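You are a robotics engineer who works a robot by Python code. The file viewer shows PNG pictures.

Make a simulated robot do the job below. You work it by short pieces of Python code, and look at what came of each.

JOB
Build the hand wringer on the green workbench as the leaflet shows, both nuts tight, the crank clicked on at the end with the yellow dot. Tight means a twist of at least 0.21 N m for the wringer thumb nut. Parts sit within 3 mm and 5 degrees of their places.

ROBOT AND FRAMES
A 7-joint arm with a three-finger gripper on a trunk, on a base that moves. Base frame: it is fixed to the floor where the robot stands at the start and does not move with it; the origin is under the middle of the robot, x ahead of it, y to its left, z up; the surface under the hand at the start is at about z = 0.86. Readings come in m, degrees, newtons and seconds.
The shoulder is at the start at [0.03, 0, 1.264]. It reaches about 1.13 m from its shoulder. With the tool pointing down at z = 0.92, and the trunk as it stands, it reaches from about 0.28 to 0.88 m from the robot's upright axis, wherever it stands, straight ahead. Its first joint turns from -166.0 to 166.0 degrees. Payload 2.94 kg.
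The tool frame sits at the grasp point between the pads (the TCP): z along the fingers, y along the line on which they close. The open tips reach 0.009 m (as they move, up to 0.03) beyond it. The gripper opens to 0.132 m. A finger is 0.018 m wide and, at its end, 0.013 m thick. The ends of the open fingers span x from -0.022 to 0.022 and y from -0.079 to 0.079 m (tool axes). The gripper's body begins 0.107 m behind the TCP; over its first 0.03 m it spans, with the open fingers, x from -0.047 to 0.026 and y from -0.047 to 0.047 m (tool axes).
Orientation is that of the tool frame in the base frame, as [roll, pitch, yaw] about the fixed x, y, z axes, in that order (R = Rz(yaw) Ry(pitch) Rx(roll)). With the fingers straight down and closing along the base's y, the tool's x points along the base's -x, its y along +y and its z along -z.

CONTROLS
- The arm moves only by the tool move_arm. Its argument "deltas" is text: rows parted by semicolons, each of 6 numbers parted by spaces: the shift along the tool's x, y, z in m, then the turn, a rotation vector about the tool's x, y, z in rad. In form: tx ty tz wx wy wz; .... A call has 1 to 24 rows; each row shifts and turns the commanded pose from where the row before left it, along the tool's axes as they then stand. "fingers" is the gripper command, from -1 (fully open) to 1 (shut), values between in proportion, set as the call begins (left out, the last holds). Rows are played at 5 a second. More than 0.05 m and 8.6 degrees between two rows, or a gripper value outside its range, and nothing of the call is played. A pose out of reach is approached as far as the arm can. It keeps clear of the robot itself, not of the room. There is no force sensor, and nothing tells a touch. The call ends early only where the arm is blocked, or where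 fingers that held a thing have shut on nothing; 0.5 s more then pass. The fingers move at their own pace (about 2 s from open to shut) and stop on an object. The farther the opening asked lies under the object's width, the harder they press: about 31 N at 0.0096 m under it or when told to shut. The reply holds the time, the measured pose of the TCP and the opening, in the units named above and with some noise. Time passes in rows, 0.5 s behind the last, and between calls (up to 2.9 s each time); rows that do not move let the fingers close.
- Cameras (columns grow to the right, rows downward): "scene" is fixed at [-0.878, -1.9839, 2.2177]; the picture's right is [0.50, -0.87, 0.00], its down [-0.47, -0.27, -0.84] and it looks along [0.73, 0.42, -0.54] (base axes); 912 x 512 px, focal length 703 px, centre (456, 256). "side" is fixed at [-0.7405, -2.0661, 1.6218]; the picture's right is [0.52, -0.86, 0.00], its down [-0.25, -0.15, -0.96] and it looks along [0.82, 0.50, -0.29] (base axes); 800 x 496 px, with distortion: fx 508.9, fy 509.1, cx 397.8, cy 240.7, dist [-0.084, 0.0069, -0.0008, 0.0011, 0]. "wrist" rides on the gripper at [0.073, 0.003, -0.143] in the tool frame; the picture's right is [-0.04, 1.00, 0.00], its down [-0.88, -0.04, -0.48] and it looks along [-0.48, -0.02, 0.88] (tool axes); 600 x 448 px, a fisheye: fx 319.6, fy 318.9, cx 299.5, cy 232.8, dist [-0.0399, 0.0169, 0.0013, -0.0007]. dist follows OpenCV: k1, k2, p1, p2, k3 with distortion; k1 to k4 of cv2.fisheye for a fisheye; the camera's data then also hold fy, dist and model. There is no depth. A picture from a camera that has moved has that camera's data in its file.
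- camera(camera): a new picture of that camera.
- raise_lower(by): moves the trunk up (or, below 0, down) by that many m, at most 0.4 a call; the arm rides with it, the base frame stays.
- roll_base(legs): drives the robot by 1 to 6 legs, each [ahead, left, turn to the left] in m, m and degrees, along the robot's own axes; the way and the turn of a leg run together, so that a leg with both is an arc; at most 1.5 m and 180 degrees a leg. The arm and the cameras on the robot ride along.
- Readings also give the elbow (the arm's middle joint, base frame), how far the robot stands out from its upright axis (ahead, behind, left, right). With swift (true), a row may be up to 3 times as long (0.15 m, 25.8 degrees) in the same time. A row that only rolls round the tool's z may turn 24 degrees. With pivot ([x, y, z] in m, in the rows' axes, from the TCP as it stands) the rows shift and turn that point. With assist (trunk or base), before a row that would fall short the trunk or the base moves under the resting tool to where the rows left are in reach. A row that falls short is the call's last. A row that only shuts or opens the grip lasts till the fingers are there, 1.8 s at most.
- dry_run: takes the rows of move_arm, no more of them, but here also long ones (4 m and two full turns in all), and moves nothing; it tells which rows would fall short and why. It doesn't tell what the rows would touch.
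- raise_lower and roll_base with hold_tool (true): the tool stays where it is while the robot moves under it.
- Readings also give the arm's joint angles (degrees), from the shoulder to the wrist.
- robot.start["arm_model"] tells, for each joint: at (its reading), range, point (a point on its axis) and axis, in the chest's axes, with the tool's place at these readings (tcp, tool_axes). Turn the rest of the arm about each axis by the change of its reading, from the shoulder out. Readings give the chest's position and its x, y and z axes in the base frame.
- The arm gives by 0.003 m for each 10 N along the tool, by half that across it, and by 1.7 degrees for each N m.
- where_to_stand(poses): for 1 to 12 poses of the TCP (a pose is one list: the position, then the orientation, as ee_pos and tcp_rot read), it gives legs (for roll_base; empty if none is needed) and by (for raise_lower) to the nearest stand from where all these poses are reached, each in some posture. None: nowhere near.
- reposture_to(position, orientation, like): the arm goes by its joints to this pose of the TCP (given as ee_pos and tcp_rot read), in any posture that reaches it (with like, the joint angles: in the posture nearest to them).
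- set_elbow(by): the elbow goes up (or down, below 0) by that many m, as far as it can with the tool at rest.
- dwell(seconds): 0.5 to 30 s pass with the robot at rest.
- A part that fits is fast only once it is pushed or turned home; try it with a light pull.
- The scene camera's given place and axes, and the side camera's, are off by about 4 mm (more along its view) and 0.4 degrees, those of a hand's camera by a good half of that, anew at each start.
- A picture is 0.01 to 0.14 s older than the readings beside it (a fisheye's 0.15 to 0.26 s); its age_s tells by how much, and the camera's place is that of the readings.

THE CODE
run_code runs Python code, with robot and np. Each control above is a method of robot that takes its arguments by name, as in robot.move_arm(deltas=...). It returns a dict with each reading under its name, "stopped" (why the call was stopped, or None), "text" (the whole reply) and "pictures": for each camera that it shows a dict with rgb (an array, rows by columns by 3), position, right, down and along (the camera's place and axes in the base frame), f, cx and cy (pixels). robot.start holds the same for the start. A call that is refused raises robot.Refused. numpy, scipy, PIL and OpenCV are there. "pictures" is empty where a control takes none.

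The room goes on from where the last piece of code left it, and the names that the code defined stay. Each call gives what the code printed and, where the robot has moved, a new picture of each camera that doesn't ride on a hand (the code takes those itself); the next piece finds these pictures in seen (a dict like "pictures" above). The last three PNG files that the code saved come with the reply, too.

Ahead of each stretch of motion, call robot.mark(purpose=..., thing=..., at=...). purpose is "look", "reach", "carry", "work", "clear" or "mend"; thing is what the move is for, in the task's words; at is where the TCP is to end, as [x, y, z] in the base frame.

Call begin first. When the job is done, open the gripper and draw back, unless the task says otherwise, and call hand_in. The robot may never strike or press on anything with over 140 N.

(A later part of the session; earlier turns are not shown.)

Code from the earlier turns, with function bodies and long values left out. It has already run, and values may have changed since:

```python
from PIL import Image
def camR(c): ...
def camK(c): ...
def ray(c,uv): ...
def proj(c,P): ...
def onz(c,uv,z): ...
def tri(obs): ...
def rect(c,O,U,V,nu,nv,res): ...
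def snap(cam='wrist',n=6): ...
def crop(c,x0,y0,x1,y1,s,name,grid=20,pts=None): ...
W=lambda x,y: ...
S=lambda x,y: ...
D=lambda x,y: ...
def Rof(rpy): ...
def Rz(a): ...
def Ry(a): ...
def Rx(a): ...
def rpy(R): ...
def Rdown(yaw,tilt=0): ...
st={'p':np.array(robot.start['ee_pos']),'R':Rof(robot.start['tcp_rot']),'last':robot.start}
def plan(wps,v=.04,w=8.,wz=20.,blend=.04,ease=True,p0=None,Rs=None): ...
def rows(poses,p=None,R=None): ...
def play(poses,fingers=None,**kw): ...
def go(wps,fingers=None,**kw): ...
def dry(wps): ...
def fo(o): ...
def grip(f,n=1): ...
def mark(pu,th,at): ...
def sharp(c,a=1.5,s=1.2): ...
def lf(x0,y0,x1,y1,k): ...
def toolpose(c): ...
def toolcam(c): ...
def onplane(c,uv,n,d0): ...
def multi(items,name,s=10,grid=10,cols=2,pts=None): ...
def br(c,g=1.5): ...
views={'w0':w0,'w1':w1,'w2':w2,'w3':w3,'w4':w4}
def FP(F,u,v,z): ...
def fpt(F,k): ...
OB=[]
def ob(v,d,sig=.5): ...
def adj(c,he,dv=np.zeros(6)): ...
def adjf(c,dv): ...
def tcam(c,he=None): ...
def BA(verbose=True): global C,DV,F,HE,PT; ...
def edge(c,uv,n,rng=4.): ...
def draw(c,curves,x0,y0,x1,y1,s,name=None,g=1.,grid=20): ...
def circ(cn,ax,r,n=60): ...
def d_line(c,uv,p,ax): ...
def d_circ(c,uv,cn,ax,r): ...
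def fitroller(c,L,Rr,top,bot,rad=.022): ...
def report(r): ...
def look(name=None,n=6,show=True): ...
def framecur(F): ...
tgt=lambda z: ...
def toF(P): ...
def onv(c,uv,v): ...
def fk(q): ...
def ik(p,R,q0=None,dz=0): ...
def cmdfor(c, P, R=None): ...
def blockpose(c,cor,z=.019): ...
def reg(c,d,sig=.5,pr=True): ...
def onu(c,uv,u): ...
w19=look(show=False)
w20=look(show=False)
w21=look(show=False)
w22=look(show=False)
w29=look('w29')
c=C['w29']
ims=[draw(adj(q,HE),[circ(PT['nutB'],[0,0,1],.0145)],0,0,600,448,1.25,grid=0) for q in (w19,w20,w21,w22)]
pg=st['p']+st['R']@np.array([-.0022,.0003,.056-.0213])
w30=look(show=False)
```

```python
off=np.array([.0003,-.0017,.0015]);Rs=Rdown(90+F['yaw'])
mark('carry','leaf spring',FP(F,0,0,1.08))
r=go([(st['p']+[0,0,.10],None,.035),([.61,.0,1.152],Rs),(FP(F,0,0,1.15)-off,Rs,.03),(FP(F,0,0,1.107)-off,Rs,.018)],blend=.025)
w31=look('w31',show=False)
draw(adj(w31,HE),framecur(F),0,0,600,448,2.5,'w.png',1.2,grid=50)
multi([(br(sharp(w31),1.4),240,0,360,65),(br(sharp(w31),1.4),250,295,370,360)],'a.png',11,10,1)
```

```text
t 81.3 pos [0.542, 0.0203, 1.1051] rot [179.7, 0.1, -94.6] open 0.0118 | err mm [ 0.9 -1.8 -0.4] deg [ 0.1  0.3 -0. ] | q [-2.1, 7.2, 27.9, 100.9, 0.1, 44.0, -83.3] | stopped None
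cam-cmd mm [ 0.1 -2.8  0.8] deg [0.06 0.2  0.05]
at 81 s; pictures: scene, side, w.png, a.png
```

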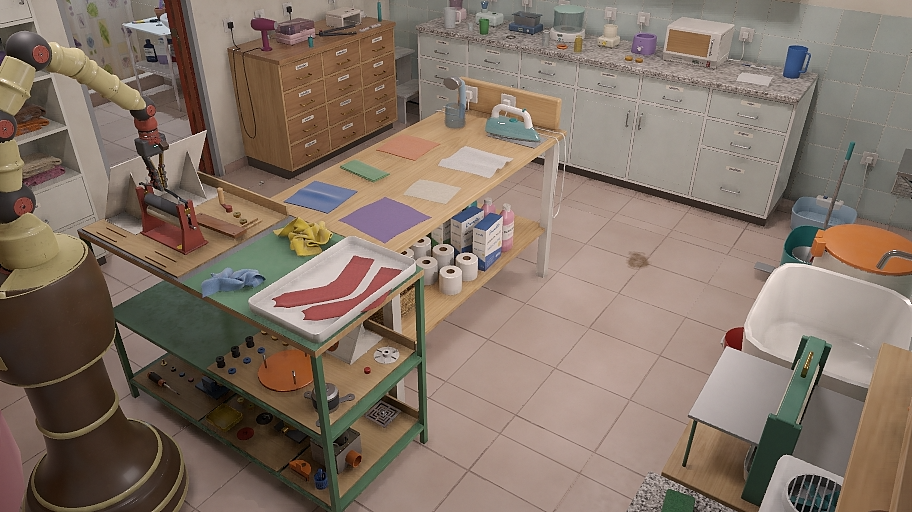

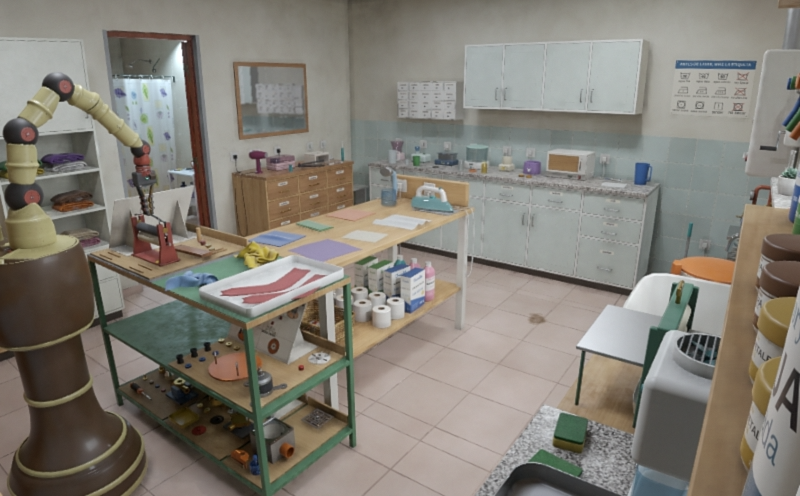

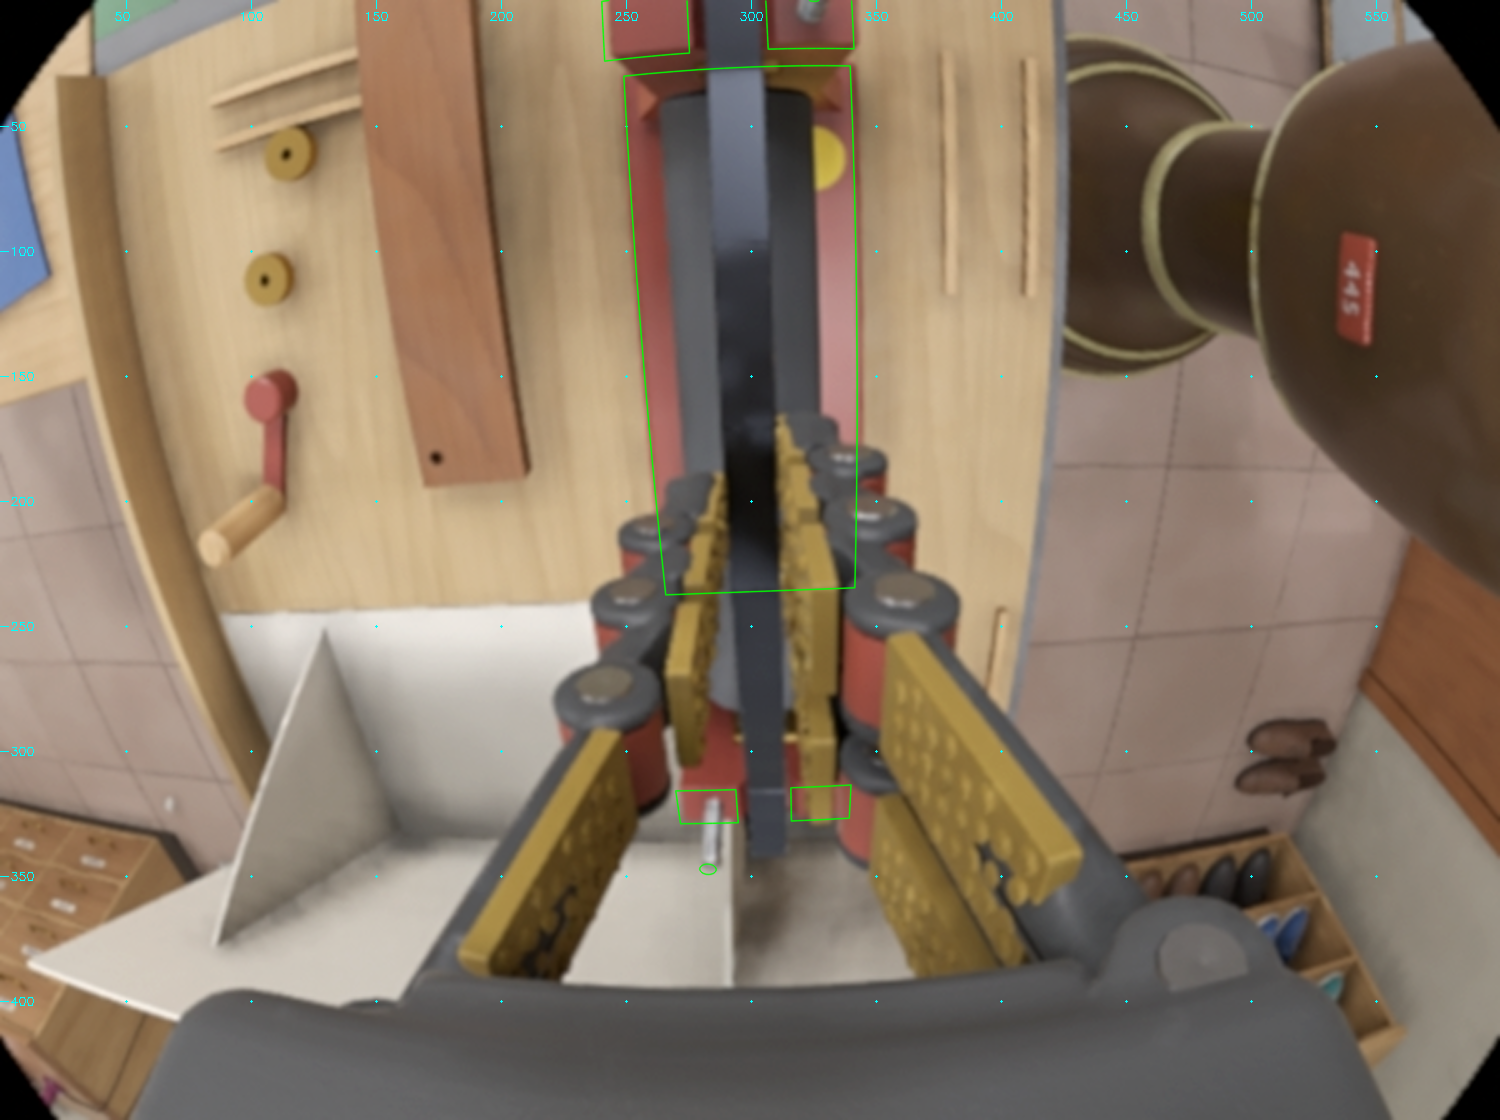

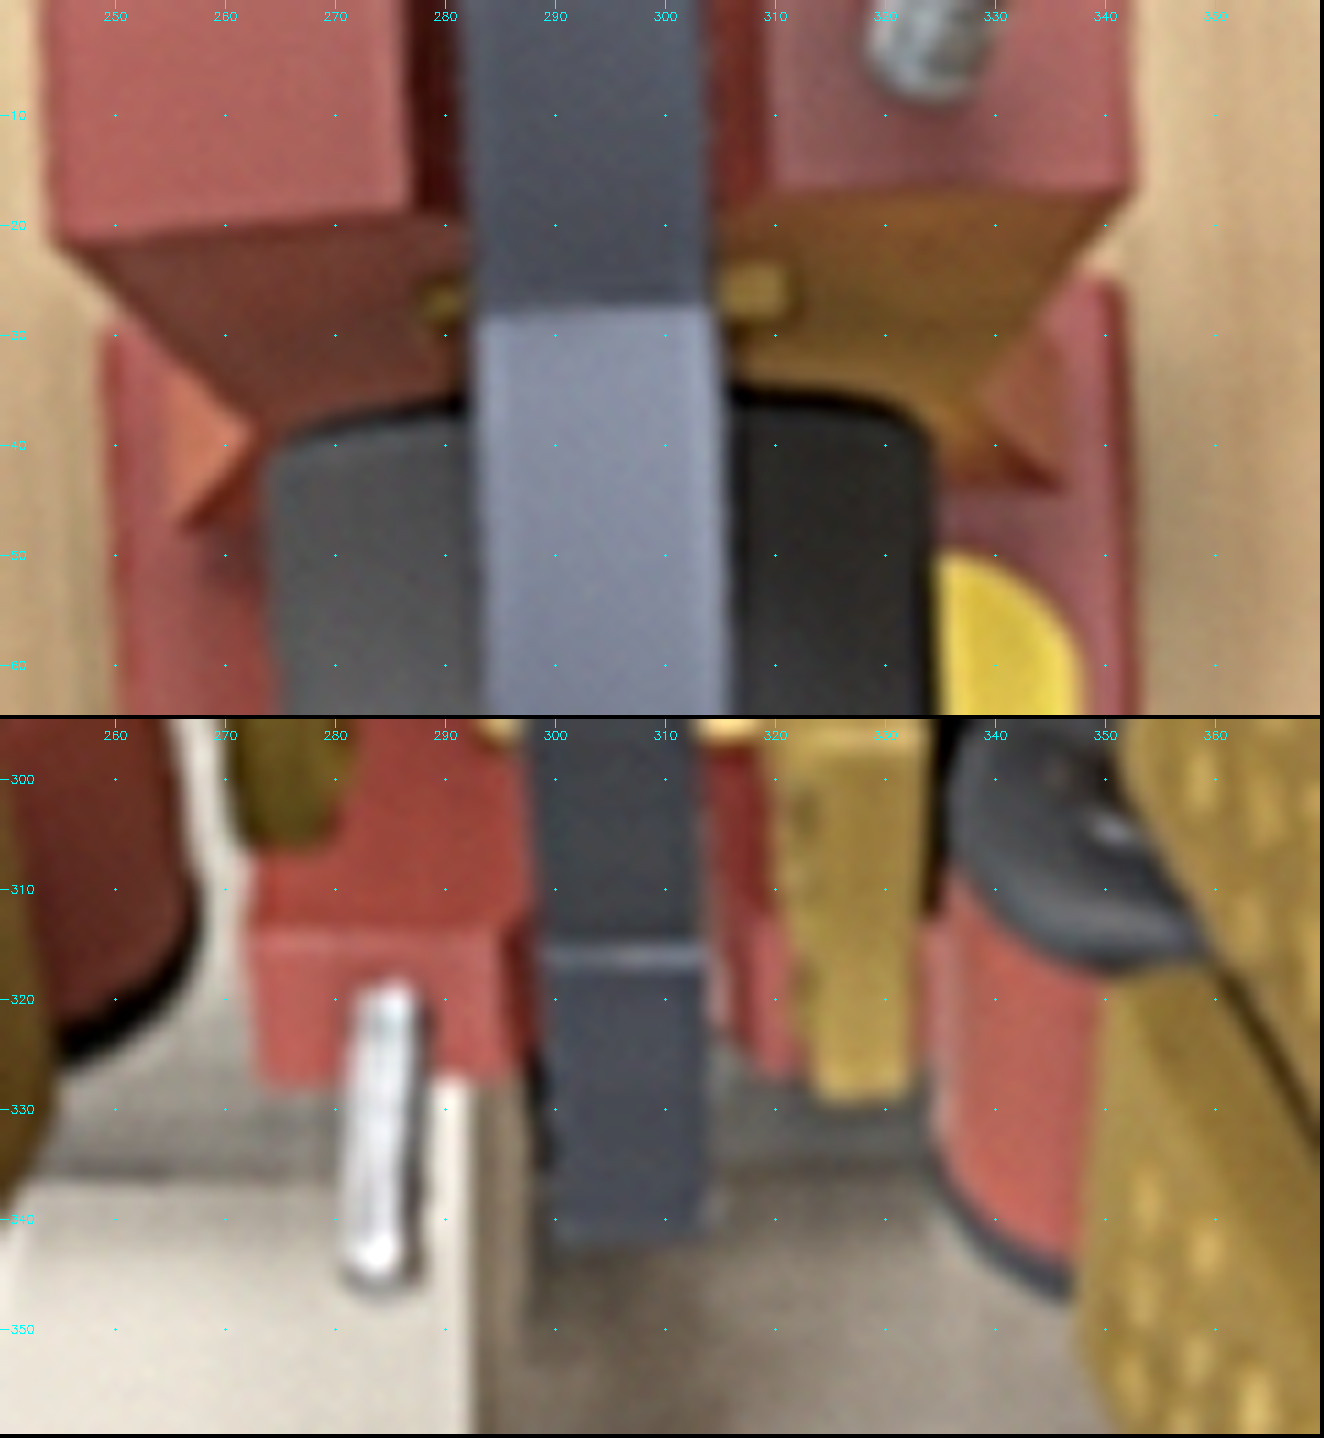

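```python
ob('w31',{'w,-a,zt':(244,21.7),'m,-a,zt':(277.3,18.7),'-m,-a,zt':(309.7,17.2),'-w,-a,zt':(343,17),'w,a,zt':(271.8,313.3),'m,a,zt':(295,313),'w,b,zt':(273,328.3),'m,b,zt':(295.7,327.3),'-m,b,zt':(318,327.3),'s,c,zs':(284,344.5),
 'nutA':W(286,154),'nutC':W(264,280),'hub':W(263,402),'handle':W(214,549),'hole':W(436,457),'barc':W(425,488)})
ob('w29',{'nutC':W(269,508)})
views['w30']=w30;ob('w30',{'nutA':W(219,326),'nutC':W(215,549),'hub':W(246,729),'handle':W(222,957)})
ob('w29',{'sp1':(294,38),'sp2':(304.3,289.7),'sp3':(305,316.2)});ob('w30',{'sp1':(293.3,27.6),'sp2':(306,316),'sp3':(307,341.7)})
ob('w10',{'sp3':W(992,197)});ob('w4',{'sp3':(396,78.3)})
BA(False);print(DV['w31'],[PT[k] for k in ('sp1','sp2','sp3','nutA','nutC')])
c0,c=C['w30'],C['w31']
for k in ('sp1','sp2','sp3'):
    q=(PT[k]-c0['tp'])@c0['tR'];print(k,q,toF(c['tp']+c['tR']@q))
zq=((PT['sp3']-c0['tp'])@c0['tR'])[2]
for u in [(293.3,27.7),(306,316.2),(306.7,342.2)]:
    q=onplane(tcam(c),u,[0,0,1],zq);print(q,toF(c['tp']+c['tR']@q))
```

```text
{'cx': (0.5412, 0.3), 'cy': (0.0201, 0.3), 'yaw': (-4.6196, 0.08), 'zt': (1.0586, 1.56), 'a': (0.1071, 0.22), 'b': (0.1229, 0.25), 'w': (0.0286, 0.09), 'm': (0.0091, 0.1), 's': (0.0176, 0.16), 'zs': (1.0864, 1.56), 'bl': (0.1303, 0.45), 'bw': (0.0496, 0.37), 'zb': (0.8849, 1.86)}
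HE [-1.6198  0.3535  0.897   0.224  -0.0964 -0.0043] [0.3394 0.3262 1.5555 0.0422 0.0517 0.0761]
  resid w6 bw,bl,zb [-1.1022 -0.1097]
  resid w6 bw,-bl,zb [-0.3151 -1.3473]
  resid w7 m,-b,zt [-1.5367  0.0737]
  resid w7 -s,-c,zs [ 1.336  -0.2827]
  resid w11 bw,-bl,zb [-1.0685  1.5278]
  resid w23 w,-a,zt [0.2248 1.2055]
[ 0.9265  0.871   0.4908 -0.0199  0.0337 -0.0175] [array([ 0.6142, -0.1504,  0.8733]), array([0.6333, 0.0388, 0.8927]), array([0.6376, 0.0803, 0.8806]), array([ 0.7525, -0.121 ,  0.888 ]), array([ 0.7812, -0.0605,  0.8873])]
sp1 [0.1006 0.0007 0.0457] [ 0.0002 -0.1005  1.0611]
sp2 [-0.0896  0.0005  0.0267] [0.0002 0.0897 1.0801]
sp3 [-0.1313  0.0003  0.0389] [0.0003 0.1314 1.068 ]
[0.0994 0.0007 0.0389] [ 0.0002 -0.0993  1.0679]
[-0.1014  0.0004  0.0389] [0.0003 0.1015 1.0679]
[-0.1323  0.      0.0389] [0.0006 0.1324 1.068 ]
at 81 s; pictures: none, as the robot has not moved
```

```python
OB[:]=[o for o in OB if o[1] not in('sp1','sp2')]
cF=(F['a']+F['b'])/2;vF=Rz(F['yaw'])[:,1];uF=Rz(F['yaw'])[:,0]
p=st['p']-vF*.0009-uF*.0003
r=go([(p-[0,0,.003],None,.003),(p-[0,0,.027],None,.005)],blend=0)
w32=look(show=False)
multi([(br(sharp(w32),1.4),240,0,360,65),(br(sharp(w32),1.4),250,305,370,370)],'a.png',11,10,1)
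crop(snap('scene'),120,165,220,260,11,'s.png',20)
```

```text
t 83.2 pos [0.5409, 0.0211, 1.0799] rot [179.8, 0.1, -94.6] open 0.0118 | err mm [ 0.2 -0.1  1.4] deg [ 0.1  0.2 -0. ] | q [-2.1, 8.5, 29.4, 101.1, 0.1, 40.9, -83.4] | stopped None
cam-cmd mm [ 0.3 -1.9  1.6] deg [-0.03  0.13  0.01]
at 83 s; pictures: scene, side, a.png, s.png
```

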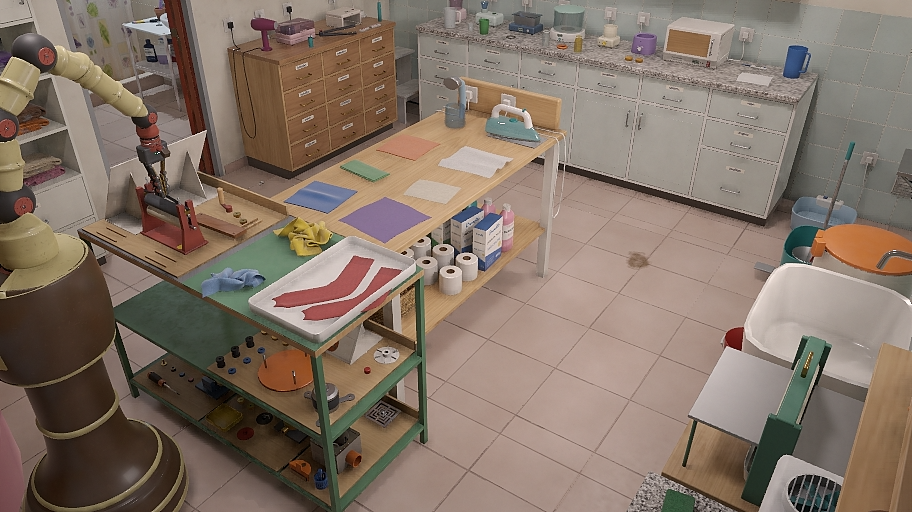

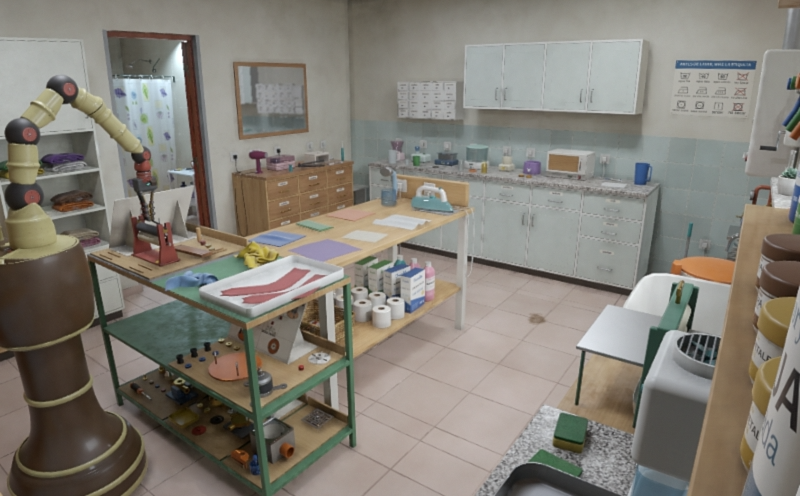

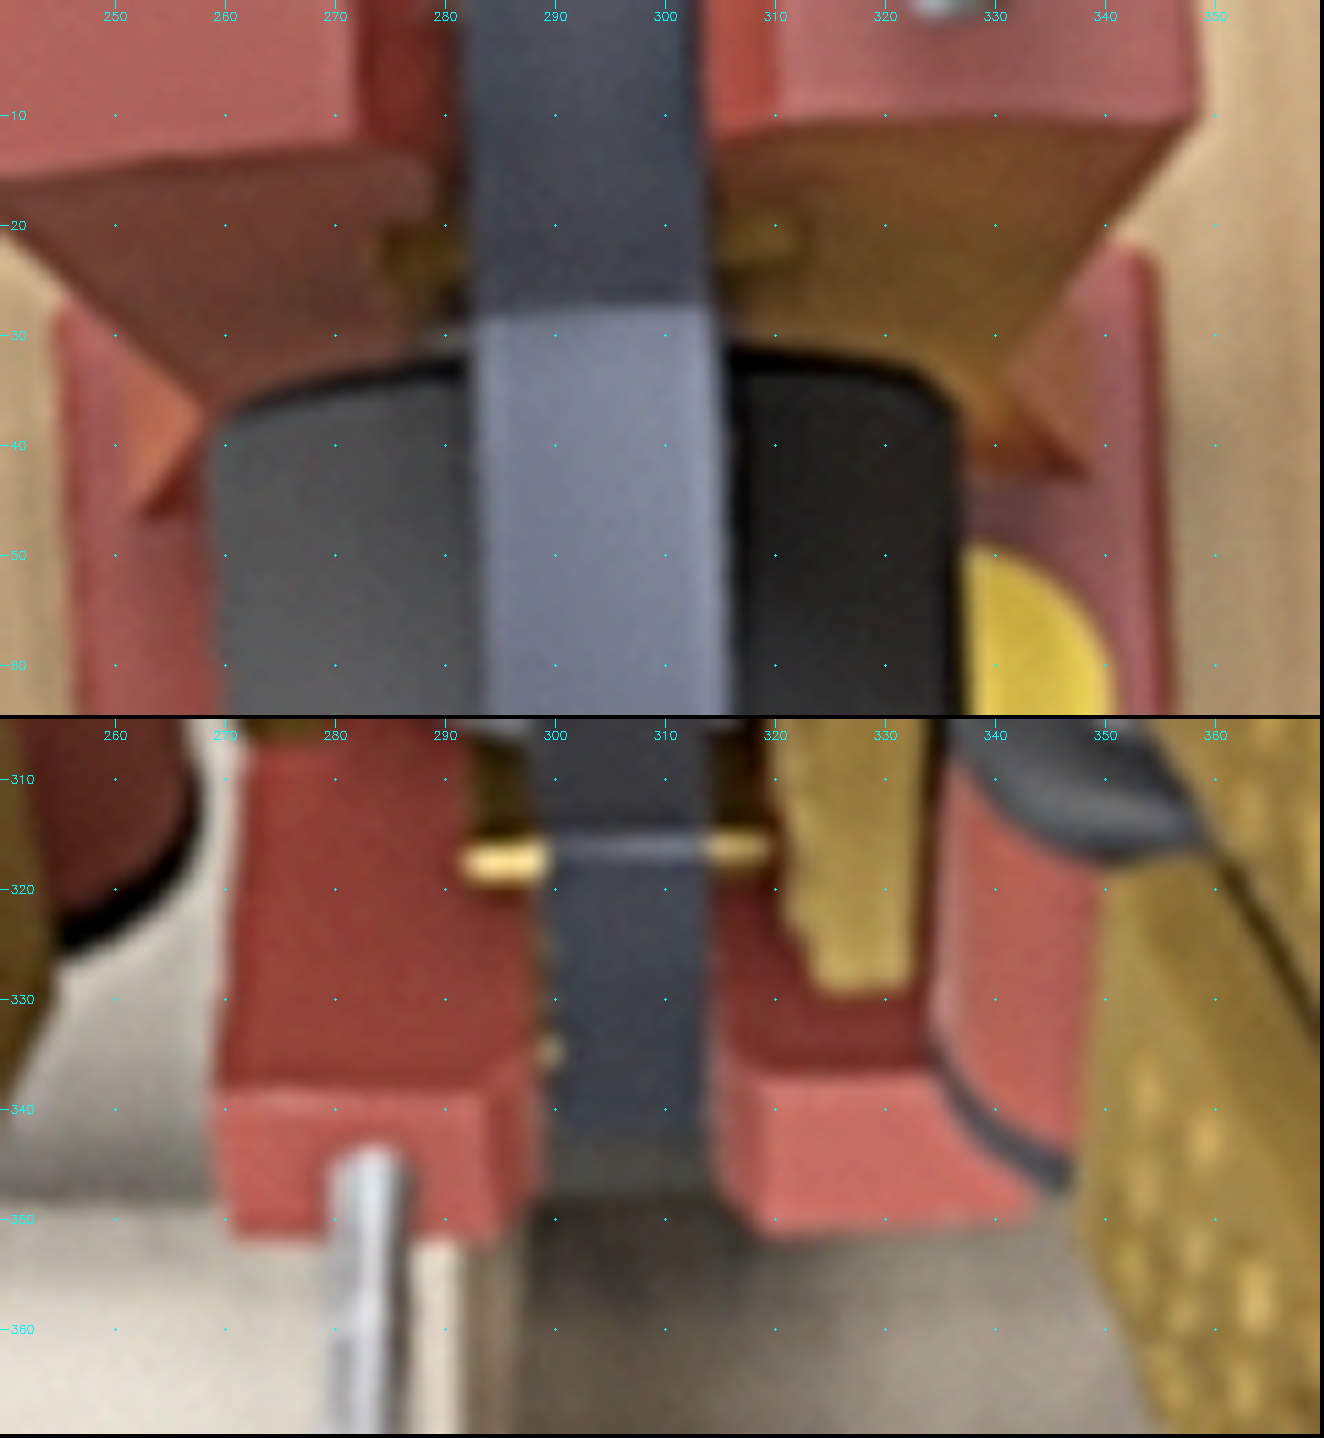

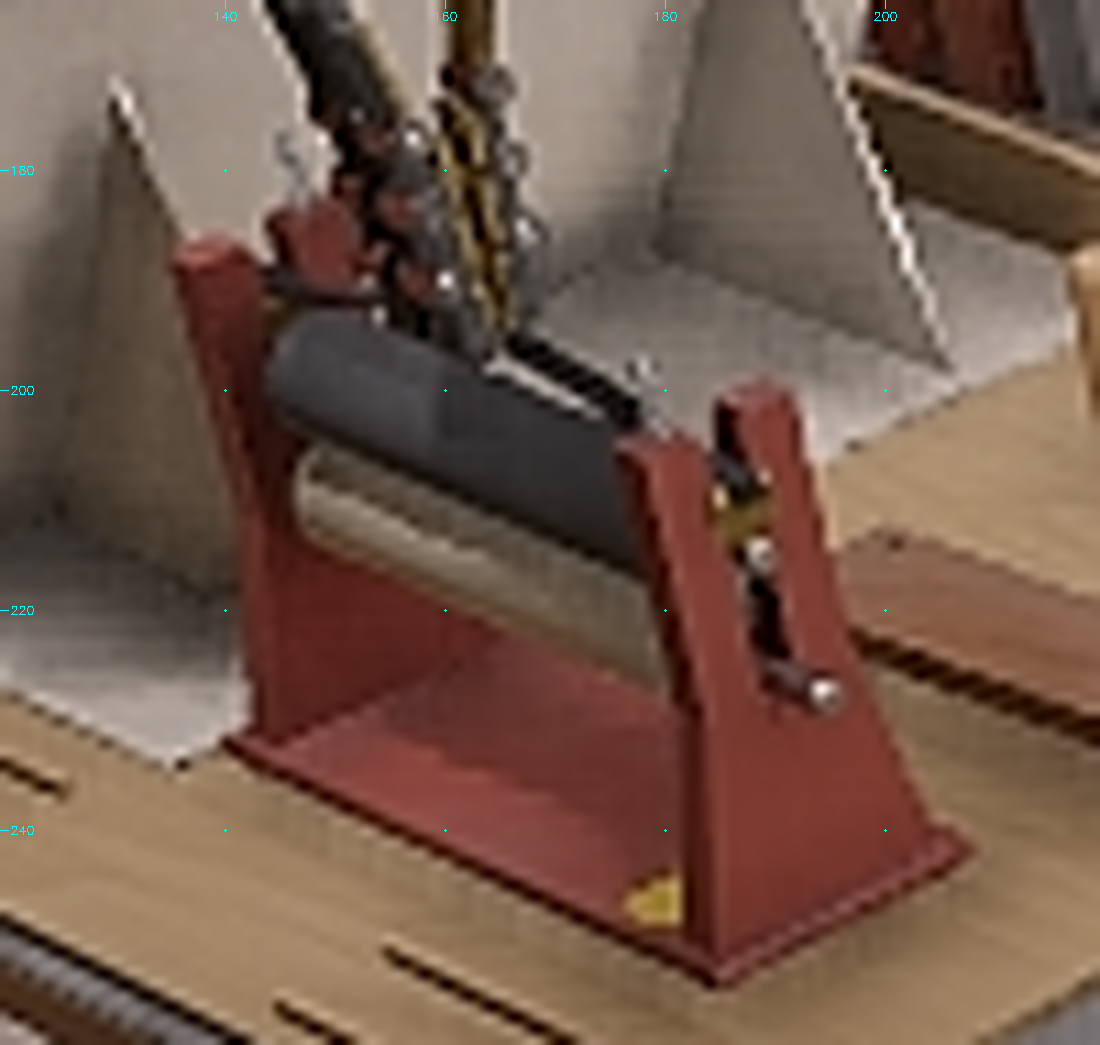

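```python
h1,h2=PT['hole'],PT['hole2'];bc=(h1+h2)/2
ybar=-(np.degrees(np.arctan2(h1[0]-h2[0],h1[1]-h2[1]))-np.degrees(np.arctan2(F['s'],cF)));tb=np.degrees(np.arcsin((h1[2]-h2[2])/(2*cF)));print(h1,h2,bc,ybar,tb)
Rbar=Rdown(90+ybar,tb);print(Rbar[:,2])
p=st['p'].copy()
mark('clear','leaf spring',p+[0,0,.04])
r=grip(fo(.024))
w33=look(show=False)
mark('reach','top bar',bc-Rbar[:,2]*.015)
r=go([(p+[0,0,.045],None,.03),([.64,-.03,1.10],Rbar),(bc-Rbar[:,2]*.11,Rbar),(bc-Rbar[:,2]*.06,Rbar,.03)],fingers=fo(.072),blend=.02)
w34=look('w34')
multi([(br(sharp(w33),1.4),240,0,360,65),(br(sharp(w33),1.4),250,305,370,370)],'a.png',9,10,1)
```

```text
[0.7062 0.0534 0.8861] [ 0.653  -0.1727  0.8983] [ 0.6796 -0.0596  0.8922] -4.557284616625882 -3.043974109666167
[-0.0042 -0.0529 -0.9986]
t 84.1 pos [0.5404, 0.0203, 1.081] rot [179.8, 0.0, -94.6] open 0.0245 | err mm [-0.3 -0.9  2.5] deg [ 0.   0.2 -0. ] | q [-2.2, 8.5, 29.4, 101.1, 0.0, 40.9, -83.2] | stopped None
cam-cmd mm [-0.2 -1.7  2. ] deg [-0.09  0.14  0.02]
t 87.1 pos [0.6787, -0.0567, 0.9527] rot [179.8, -3.0, -94.7] open 0.0717 | err mm [-1.1 -0.2  0.6] deg [ 0.1  0.2 -0.2] | q [3.8, 35.0, 27.5, 77.3, -4.6, 40.2, -85.6] | stopped None
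cam-cmd mm [-0.9 -0.4  1.3] deg [-0.02  0.01  0.01]
at 87 s; pictures: scene, side, w.png, a.png
```

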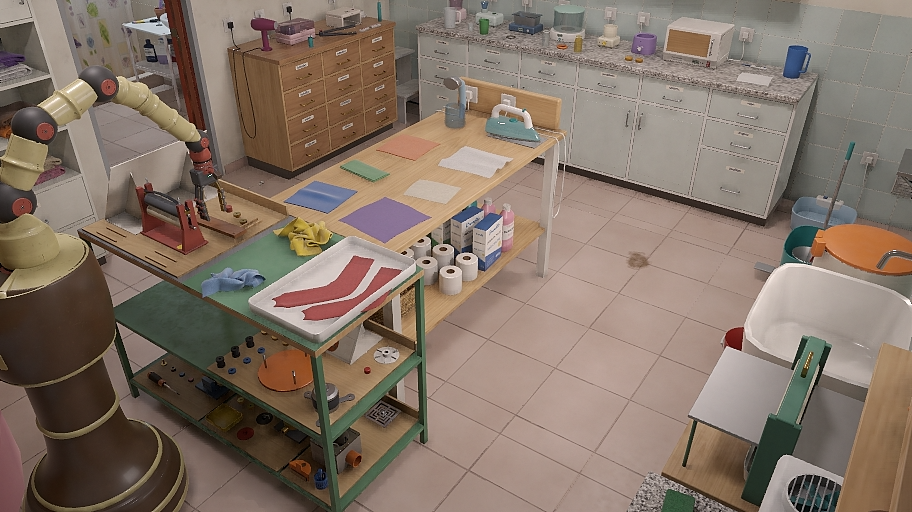

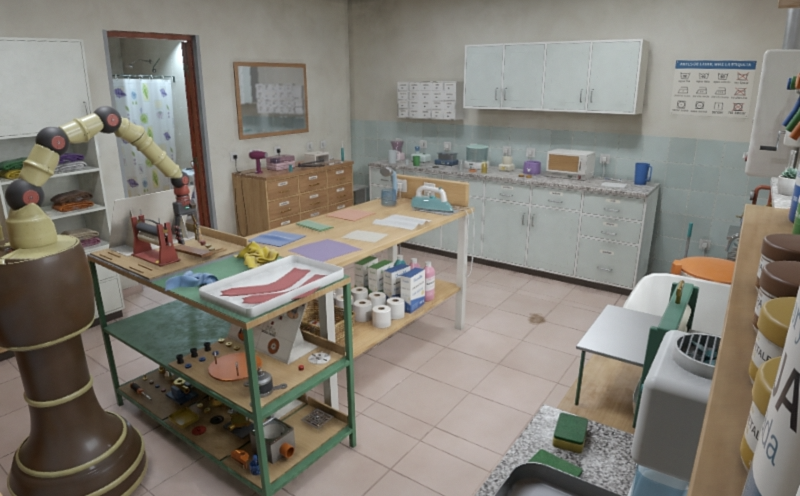

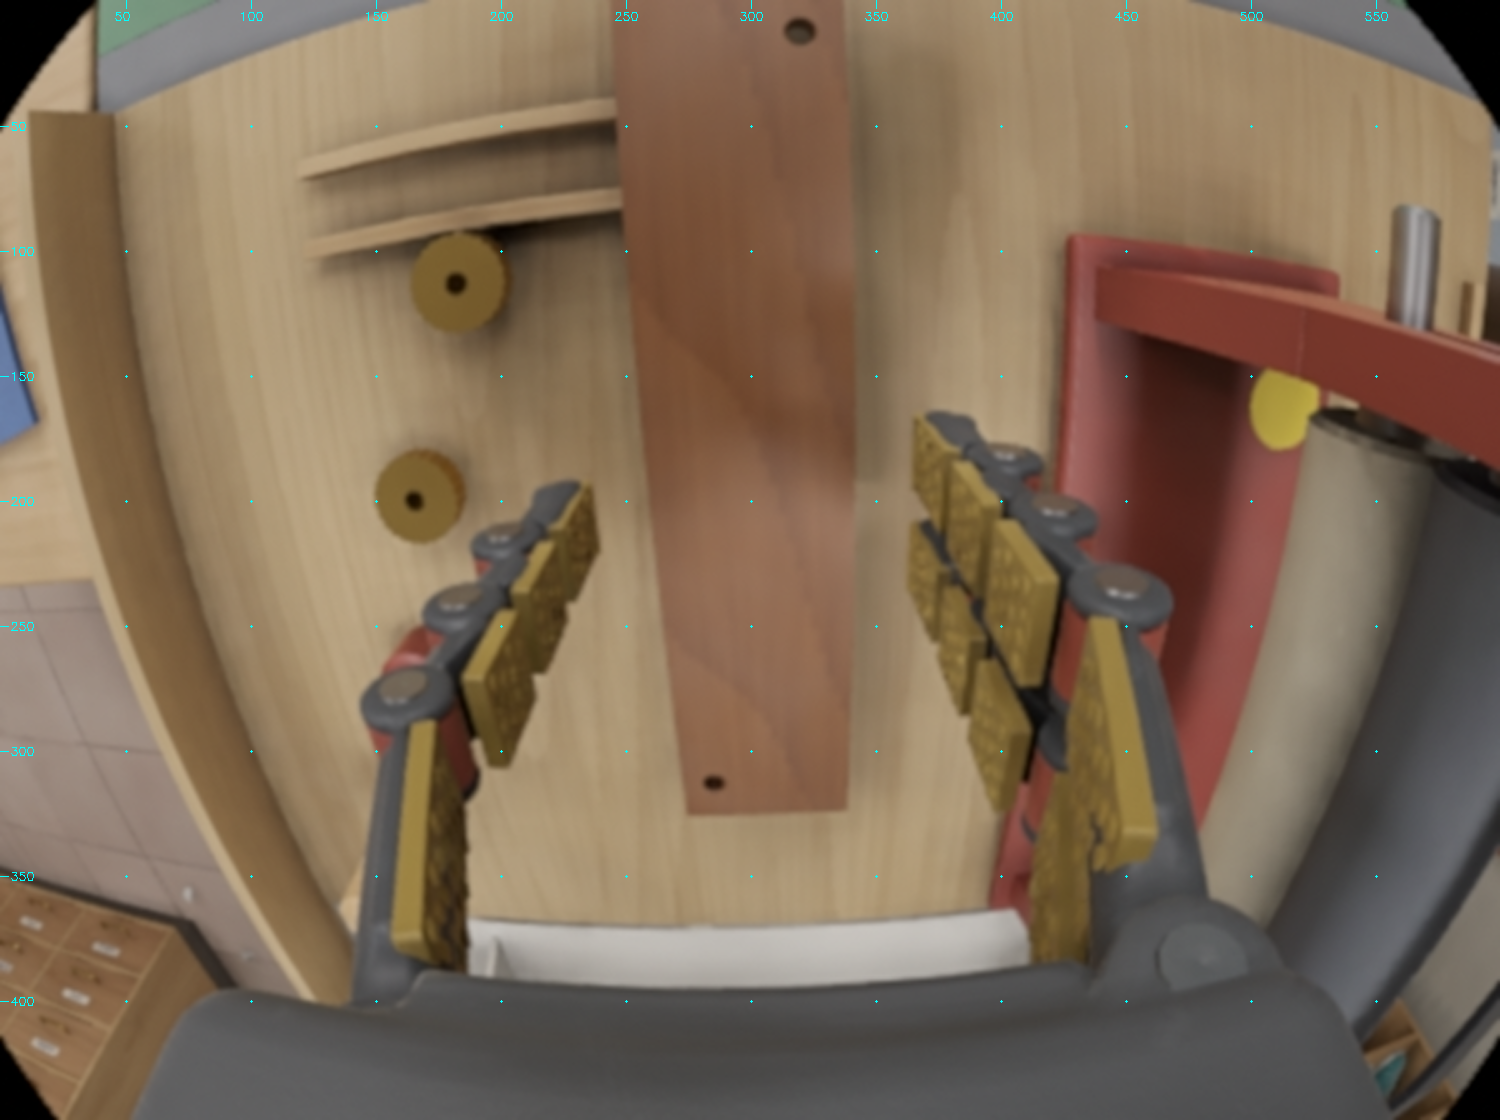

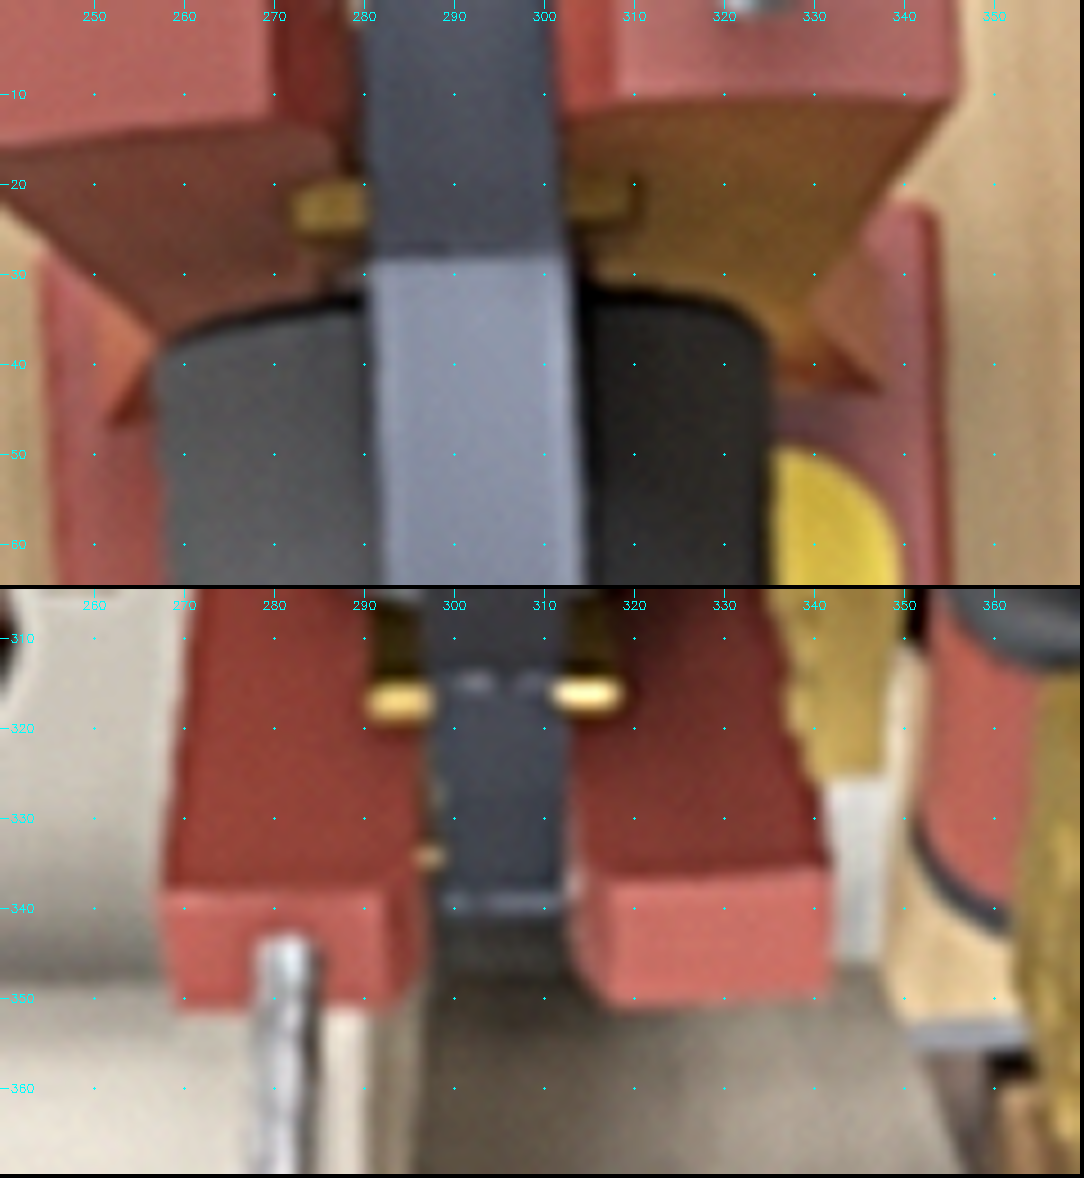

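```python
def blob(c,uv,r=7,dark=True):
    f=c['rgb'].astype(float).sum(2);uv=np.array(uv,float)
    for it in range(3):
        yy,xx=np.mgrid[:f.shape[0],:f.shape[1]];d=np.hypot(xx-uv[0],yy-uv[1]);m=d<r
        bg=np.median(f[(d>=r)&(d<r+2)]);g=(bg-f[m]) if dark else (f[m]-bg);g=np.clip(g/g.max()-.25,0,.35)
        uv=np.array([g@xx[m],g@yy[m]])/g.sum()
    return uv
d={'hole2':blob(w34,W(799,30),9),'hole':blob(w34,W(714,783)),'nutA':blob(w34,W(456,283)),'nutC':blob(w34,W(414,500)),'barc':W(687,816),'dot':W(1285,407)};print(d)
del d['dot']
ob('w34',d)
BA(False);c=C['w34']
hq=(np.array([PT['hole'],PT['hole2']])-c['tp'])@c['tR'];print(hq,(c['tp']-c['cp'])*1e3)
m=hq.mean(0)
pg=st['p']+st['R']@(m+[.014,0,-.0145])
r=go([(pg-st['R'][:,2]*.02,None,.02),(pg,None,.012)],blend=.01)
r=grip(fo(.044))
w35=look('w35')
```

```text
{'hole2': array([319.7111,  11.8423]), 'hole': array([285.1558, 312.7703]), 'nutA': array([181.9939, 113.0196]), 'nutC': array([165.3138, 199.8839]), 'barc': (274.5, 326.1), 'dot': (513.7, 162.5)}
{'cx': (0.5412, 0.28), 'cy': (0.0202, 0.29), 'yaw': (-4.6149, 0.08), 'zt': (1.0586, 1.56), 'a': (0.1071, 0.21), 'b': (0.1229, 0.24), 'w': (0.0286, 0.09), 'm': (0.0091, 0.1), 's': (0.0176, 0.16), 'zs': (1.0863, 1.56), 'bl': (0.1303, 0.44), 'bw': (0.0496, 0.37), 'zb': (0.8849, 1.86)}
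HE [-1.5241  0.3421  1.0034  0.2215 -0.0941 -0.0091] [0.3317 0.3128 1.5577 0.042  0.0511 0.0754]
  resid w6 bw,bl,zb [-1.1103 -0.0981]
  resid w6 bw,-bl,zb [-0.3279 -1.3276]
  resid w7 m,-b,zt [-1.5466  0.0696]
  resid w7 -s,-c,zs [ 1.3355 -0.2943]
  resid w11 bw,-bl,zb [-1.0743  1.5404]
  resid w23 w,-a,zt [0.2256 1.21  ]
  resid w29 bw,-bl,zb [-1.0265  0.2461]
[[-0.1165 -0.0178  0.0603]
 [ 0.1133  0.0169  0.061 ]] [-0.8317 -1.3067  1.0358]
t 88.5 pos [0.6784, -0.0709, 0.9077] rot [179.7, -3.0, -94.7] open 0.0717 | err mm [-0.7  0.4  1. ] deg [ 0.1  0.3 -0.2] | q [5.1, 39.1, 28.6, 75.2, -4.9, 37.0, -86.5] | stopped None
t 89.6 pos [0.6785, -0.0711, 0.9081] rot [179.7, -3.2, -94.6] open 0.0575 | err mm [-0.6  0.2  1.4] deg [-0.1  0.3 -0.1] | q [5.1, 39.2, 28.5, 75.1, -5.0, 37.2, -86.5] | stopped None
cam-cmd mm [-0.5 -1.5  1.4] deg [ 0.01  0.22 -0.11]
at 90 s; pictures: scene, side, w.png
```

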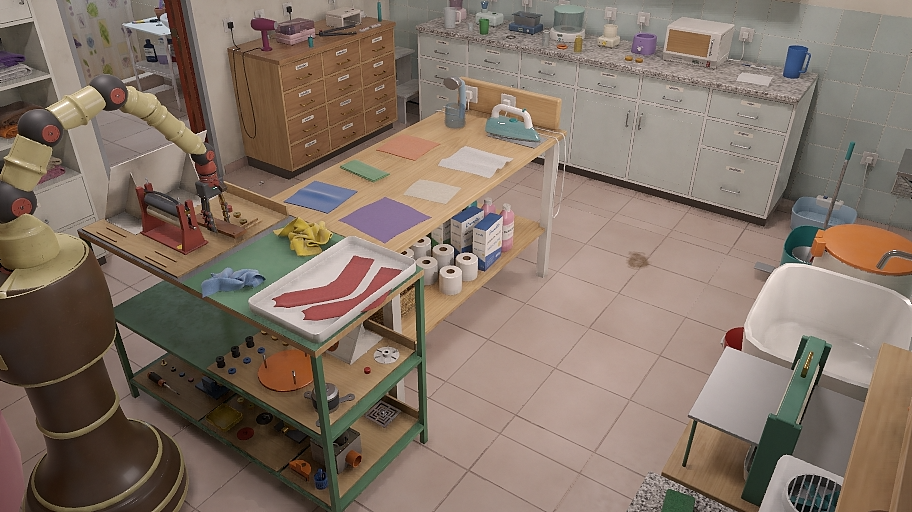

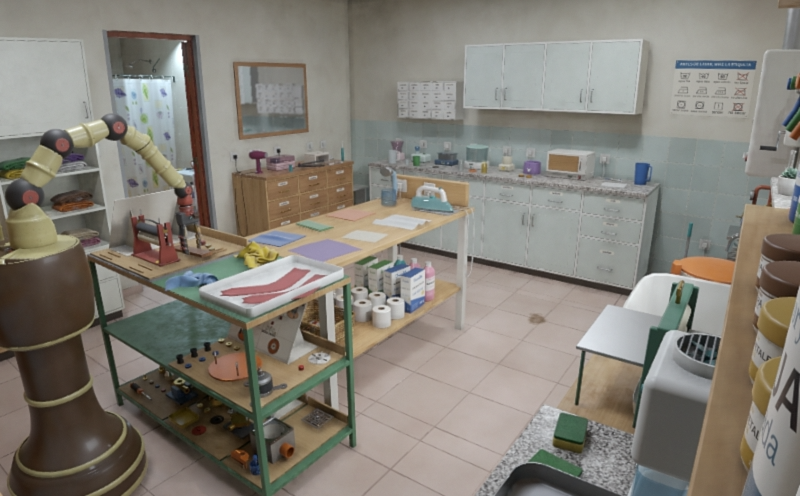

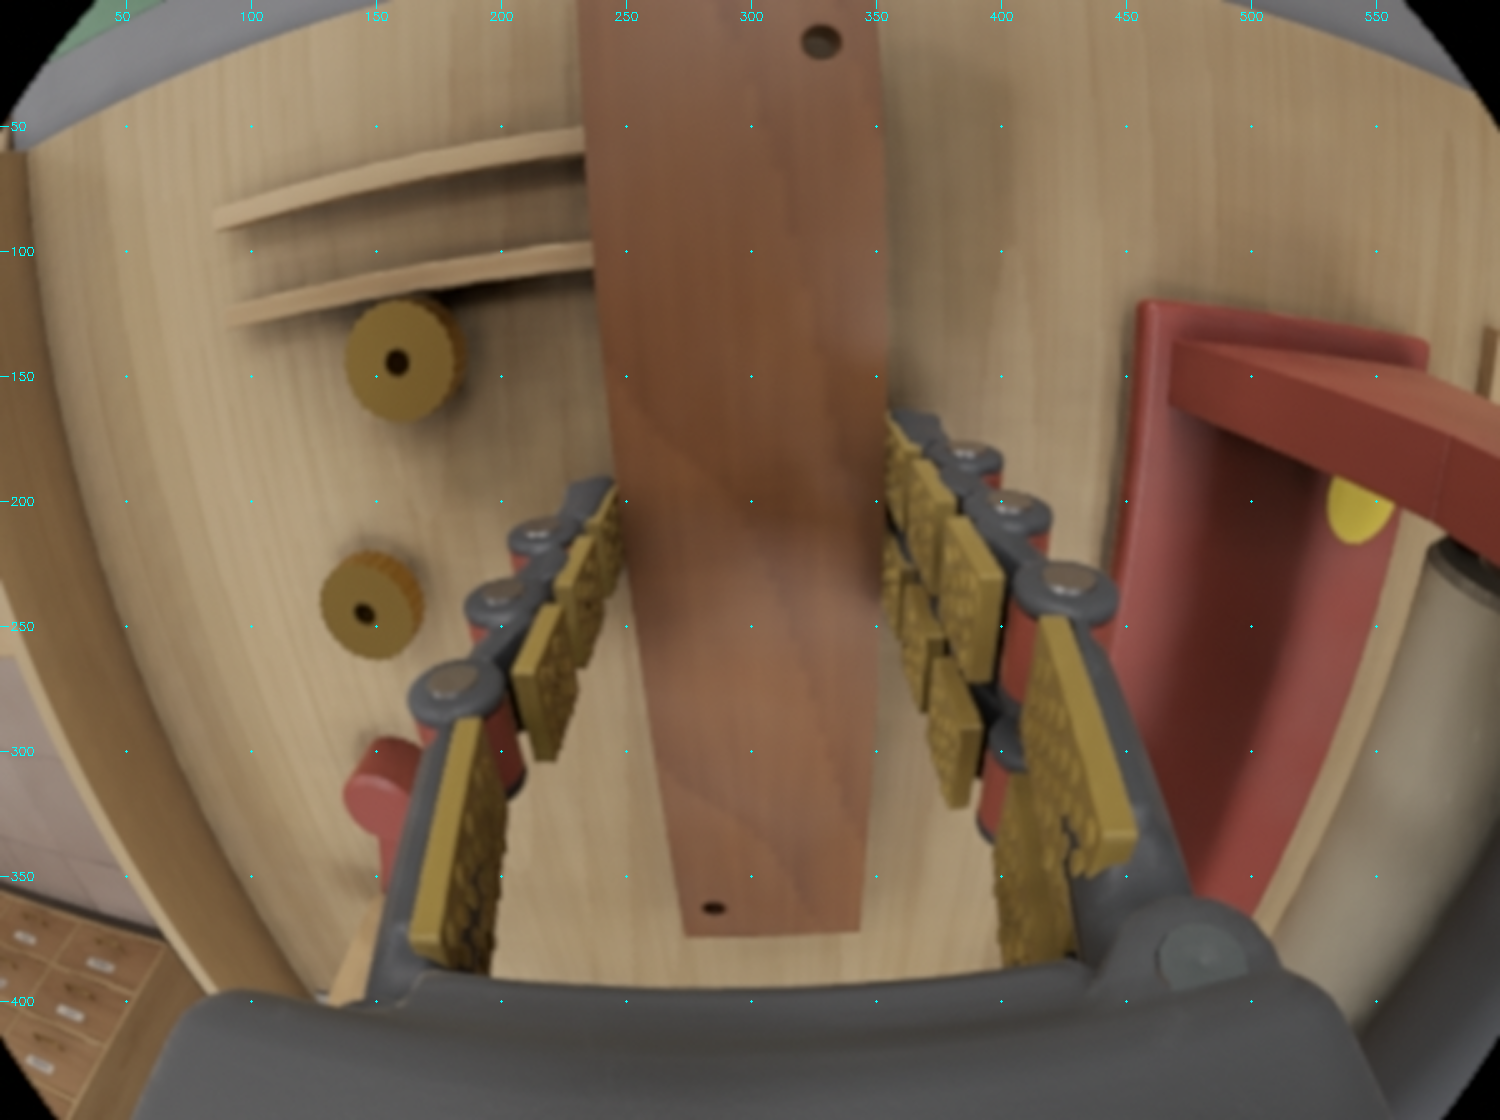

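```python
d={'hole2':blob(w35,W(821,42),11),'hole':blob(w35,W(714,908)),'nutA':blob(w35,W(397,362),8),'nutC':blob(w35,W(365,613))}
ob('w35',{k:d[k] for k in ('nutA','nutC')});ob('w35',{k:d[k] for k in ('hole','hole2')},1.)
BA(False);c=C['w35']
cF=(F['a']+F['b'])/2;vF=Rz(F['yaw'])[:,1];uF=Rz(F['yaw'])[:,0]
hz=((np.array([PT['hole'],PT['hole2']])-c['tp'])@c['tR'])[:,2]
hq=np.array([onplane(tcam(c),d[k],[0,0,1],z) for k,z in zip(('hole','hole2'),hz)]);print(d,hq,np.linalg.norm(hq[0]-hq[1]),2*np.hypot(cF,F['s']))
print('bar side',onplane(C['w6'],[W(1047,300),W(1032,298)],uF,uF@(PT['hole']-uF*(.0175+.029))))
SL,SR=FP(F,F['s'],cF,F['zs']),FP(F,-F['s'],-cF,F['zs'])
Rh=Rdown(90+F['yaw'],.7)
dd=Rh@(hq[0]-hq[1]);Rh=Rz(np.degrees(np.arctan2(*(SL-SR)[1::-1])-np.arctan2(dd[1],dd[0])))@Rh;print(Rh@(hq[0]-hq[1]),SL-SR)
off=np.array([.0003,-.0015,.0013])
ph=SR+[0,0,.012+.005]-Rh@hq[1]-off
mark('carry','top bar',ph-[0,0,.033])
r=go([(st['p']+[0,0,.09],None,.035),([.63,-.015,1.145],Rh),(ph+[0,0,.02],Rh,.03),(ph,Rh,.012)],blend=.03)
w36=look(show=False)
draw(adj(w36,HE),framecur(F),0,0,600,448,2.5,'w.png',1.1,grid=50)
multi([(br(sharp(w36),1.5),305,0,355,40),(br(sharp(w36),1.5),260,345,310,385)],'a.png',14,10,2)
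```

```text
{'cx': (0.5412, 0.27), 'cy': (0.0202, 0.28), 'yaw': (-4.619, 0.08), 'zt': (1.0586, 1.56), 'a': (0.1071, 0.21), 'b': (0.1229, 0.24), 'w': (0.0286, 0.09), 'm': (0.0091, 0.1), 's': (0.0176, 0.16), 'zs': (1.0863, 1.56), 'bl': (0.1303, 0.44), 'bw': (0.0496, 0.37), 'zb': (0.885, 1.86)}
HE [-1.582   0.3225  0.9991  0.2218 -0.0905 -0.0061] [0.3201 0.3039 1.5554 0.0419 0.0508 0.0748]
  resid w6 bw,bl,zb [-1.1137 -0.0988]
  resid w6 bw,-bl,zb [-0.3272 -1.3135]
  resid w7 m,-b,zt [-1.5435  0.0711]
  resid w7 -s,-c,zs [ 1.3415 -0.2915]
  resid w11 bw,-bl,zb [-1.075   1.5323]
  resid w23 w,-a,zt [0.2266 1.2092]
  resid w29 bw,-bl,zb [-1.0553  0.2566]
{'hole2': array([328.1895,  16.1916]), 'hole': array([285.1511, 362.8608]), 'nutA': array([158.4794, 144.6162]), 'nutC': array([145.4107, 245.1304])} [[-0.1291 -0.017   0.0143]
 [ 0.1014  0.0178  0.0151]] 0.23308843307628307 0.232617642671665
bar side [[0.6586 0.0472 0.8866]
 [0.6585 0.046  0.8753]]
[0.0536 0.2268 0.0036] [0.0535 0.2264 0.    ]
t 92.8 pos [0.5401, 0.0068, 1.1194] rot [179.9, 0.7, -94.7] open 0.0575 | err mm [-0.  -1.1  1. ] deg [0.  0.1 0. ] | q [-0.3, 5.5, 28.2, 100.7, 0.9, 45.3, -85.5] | stopped None
cam-cmd mm [-1.4 -2.5  0.9] deg [-0.1   0.02  0.04]
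at 93 s; pictures: scene, side, w.png, a.png
```

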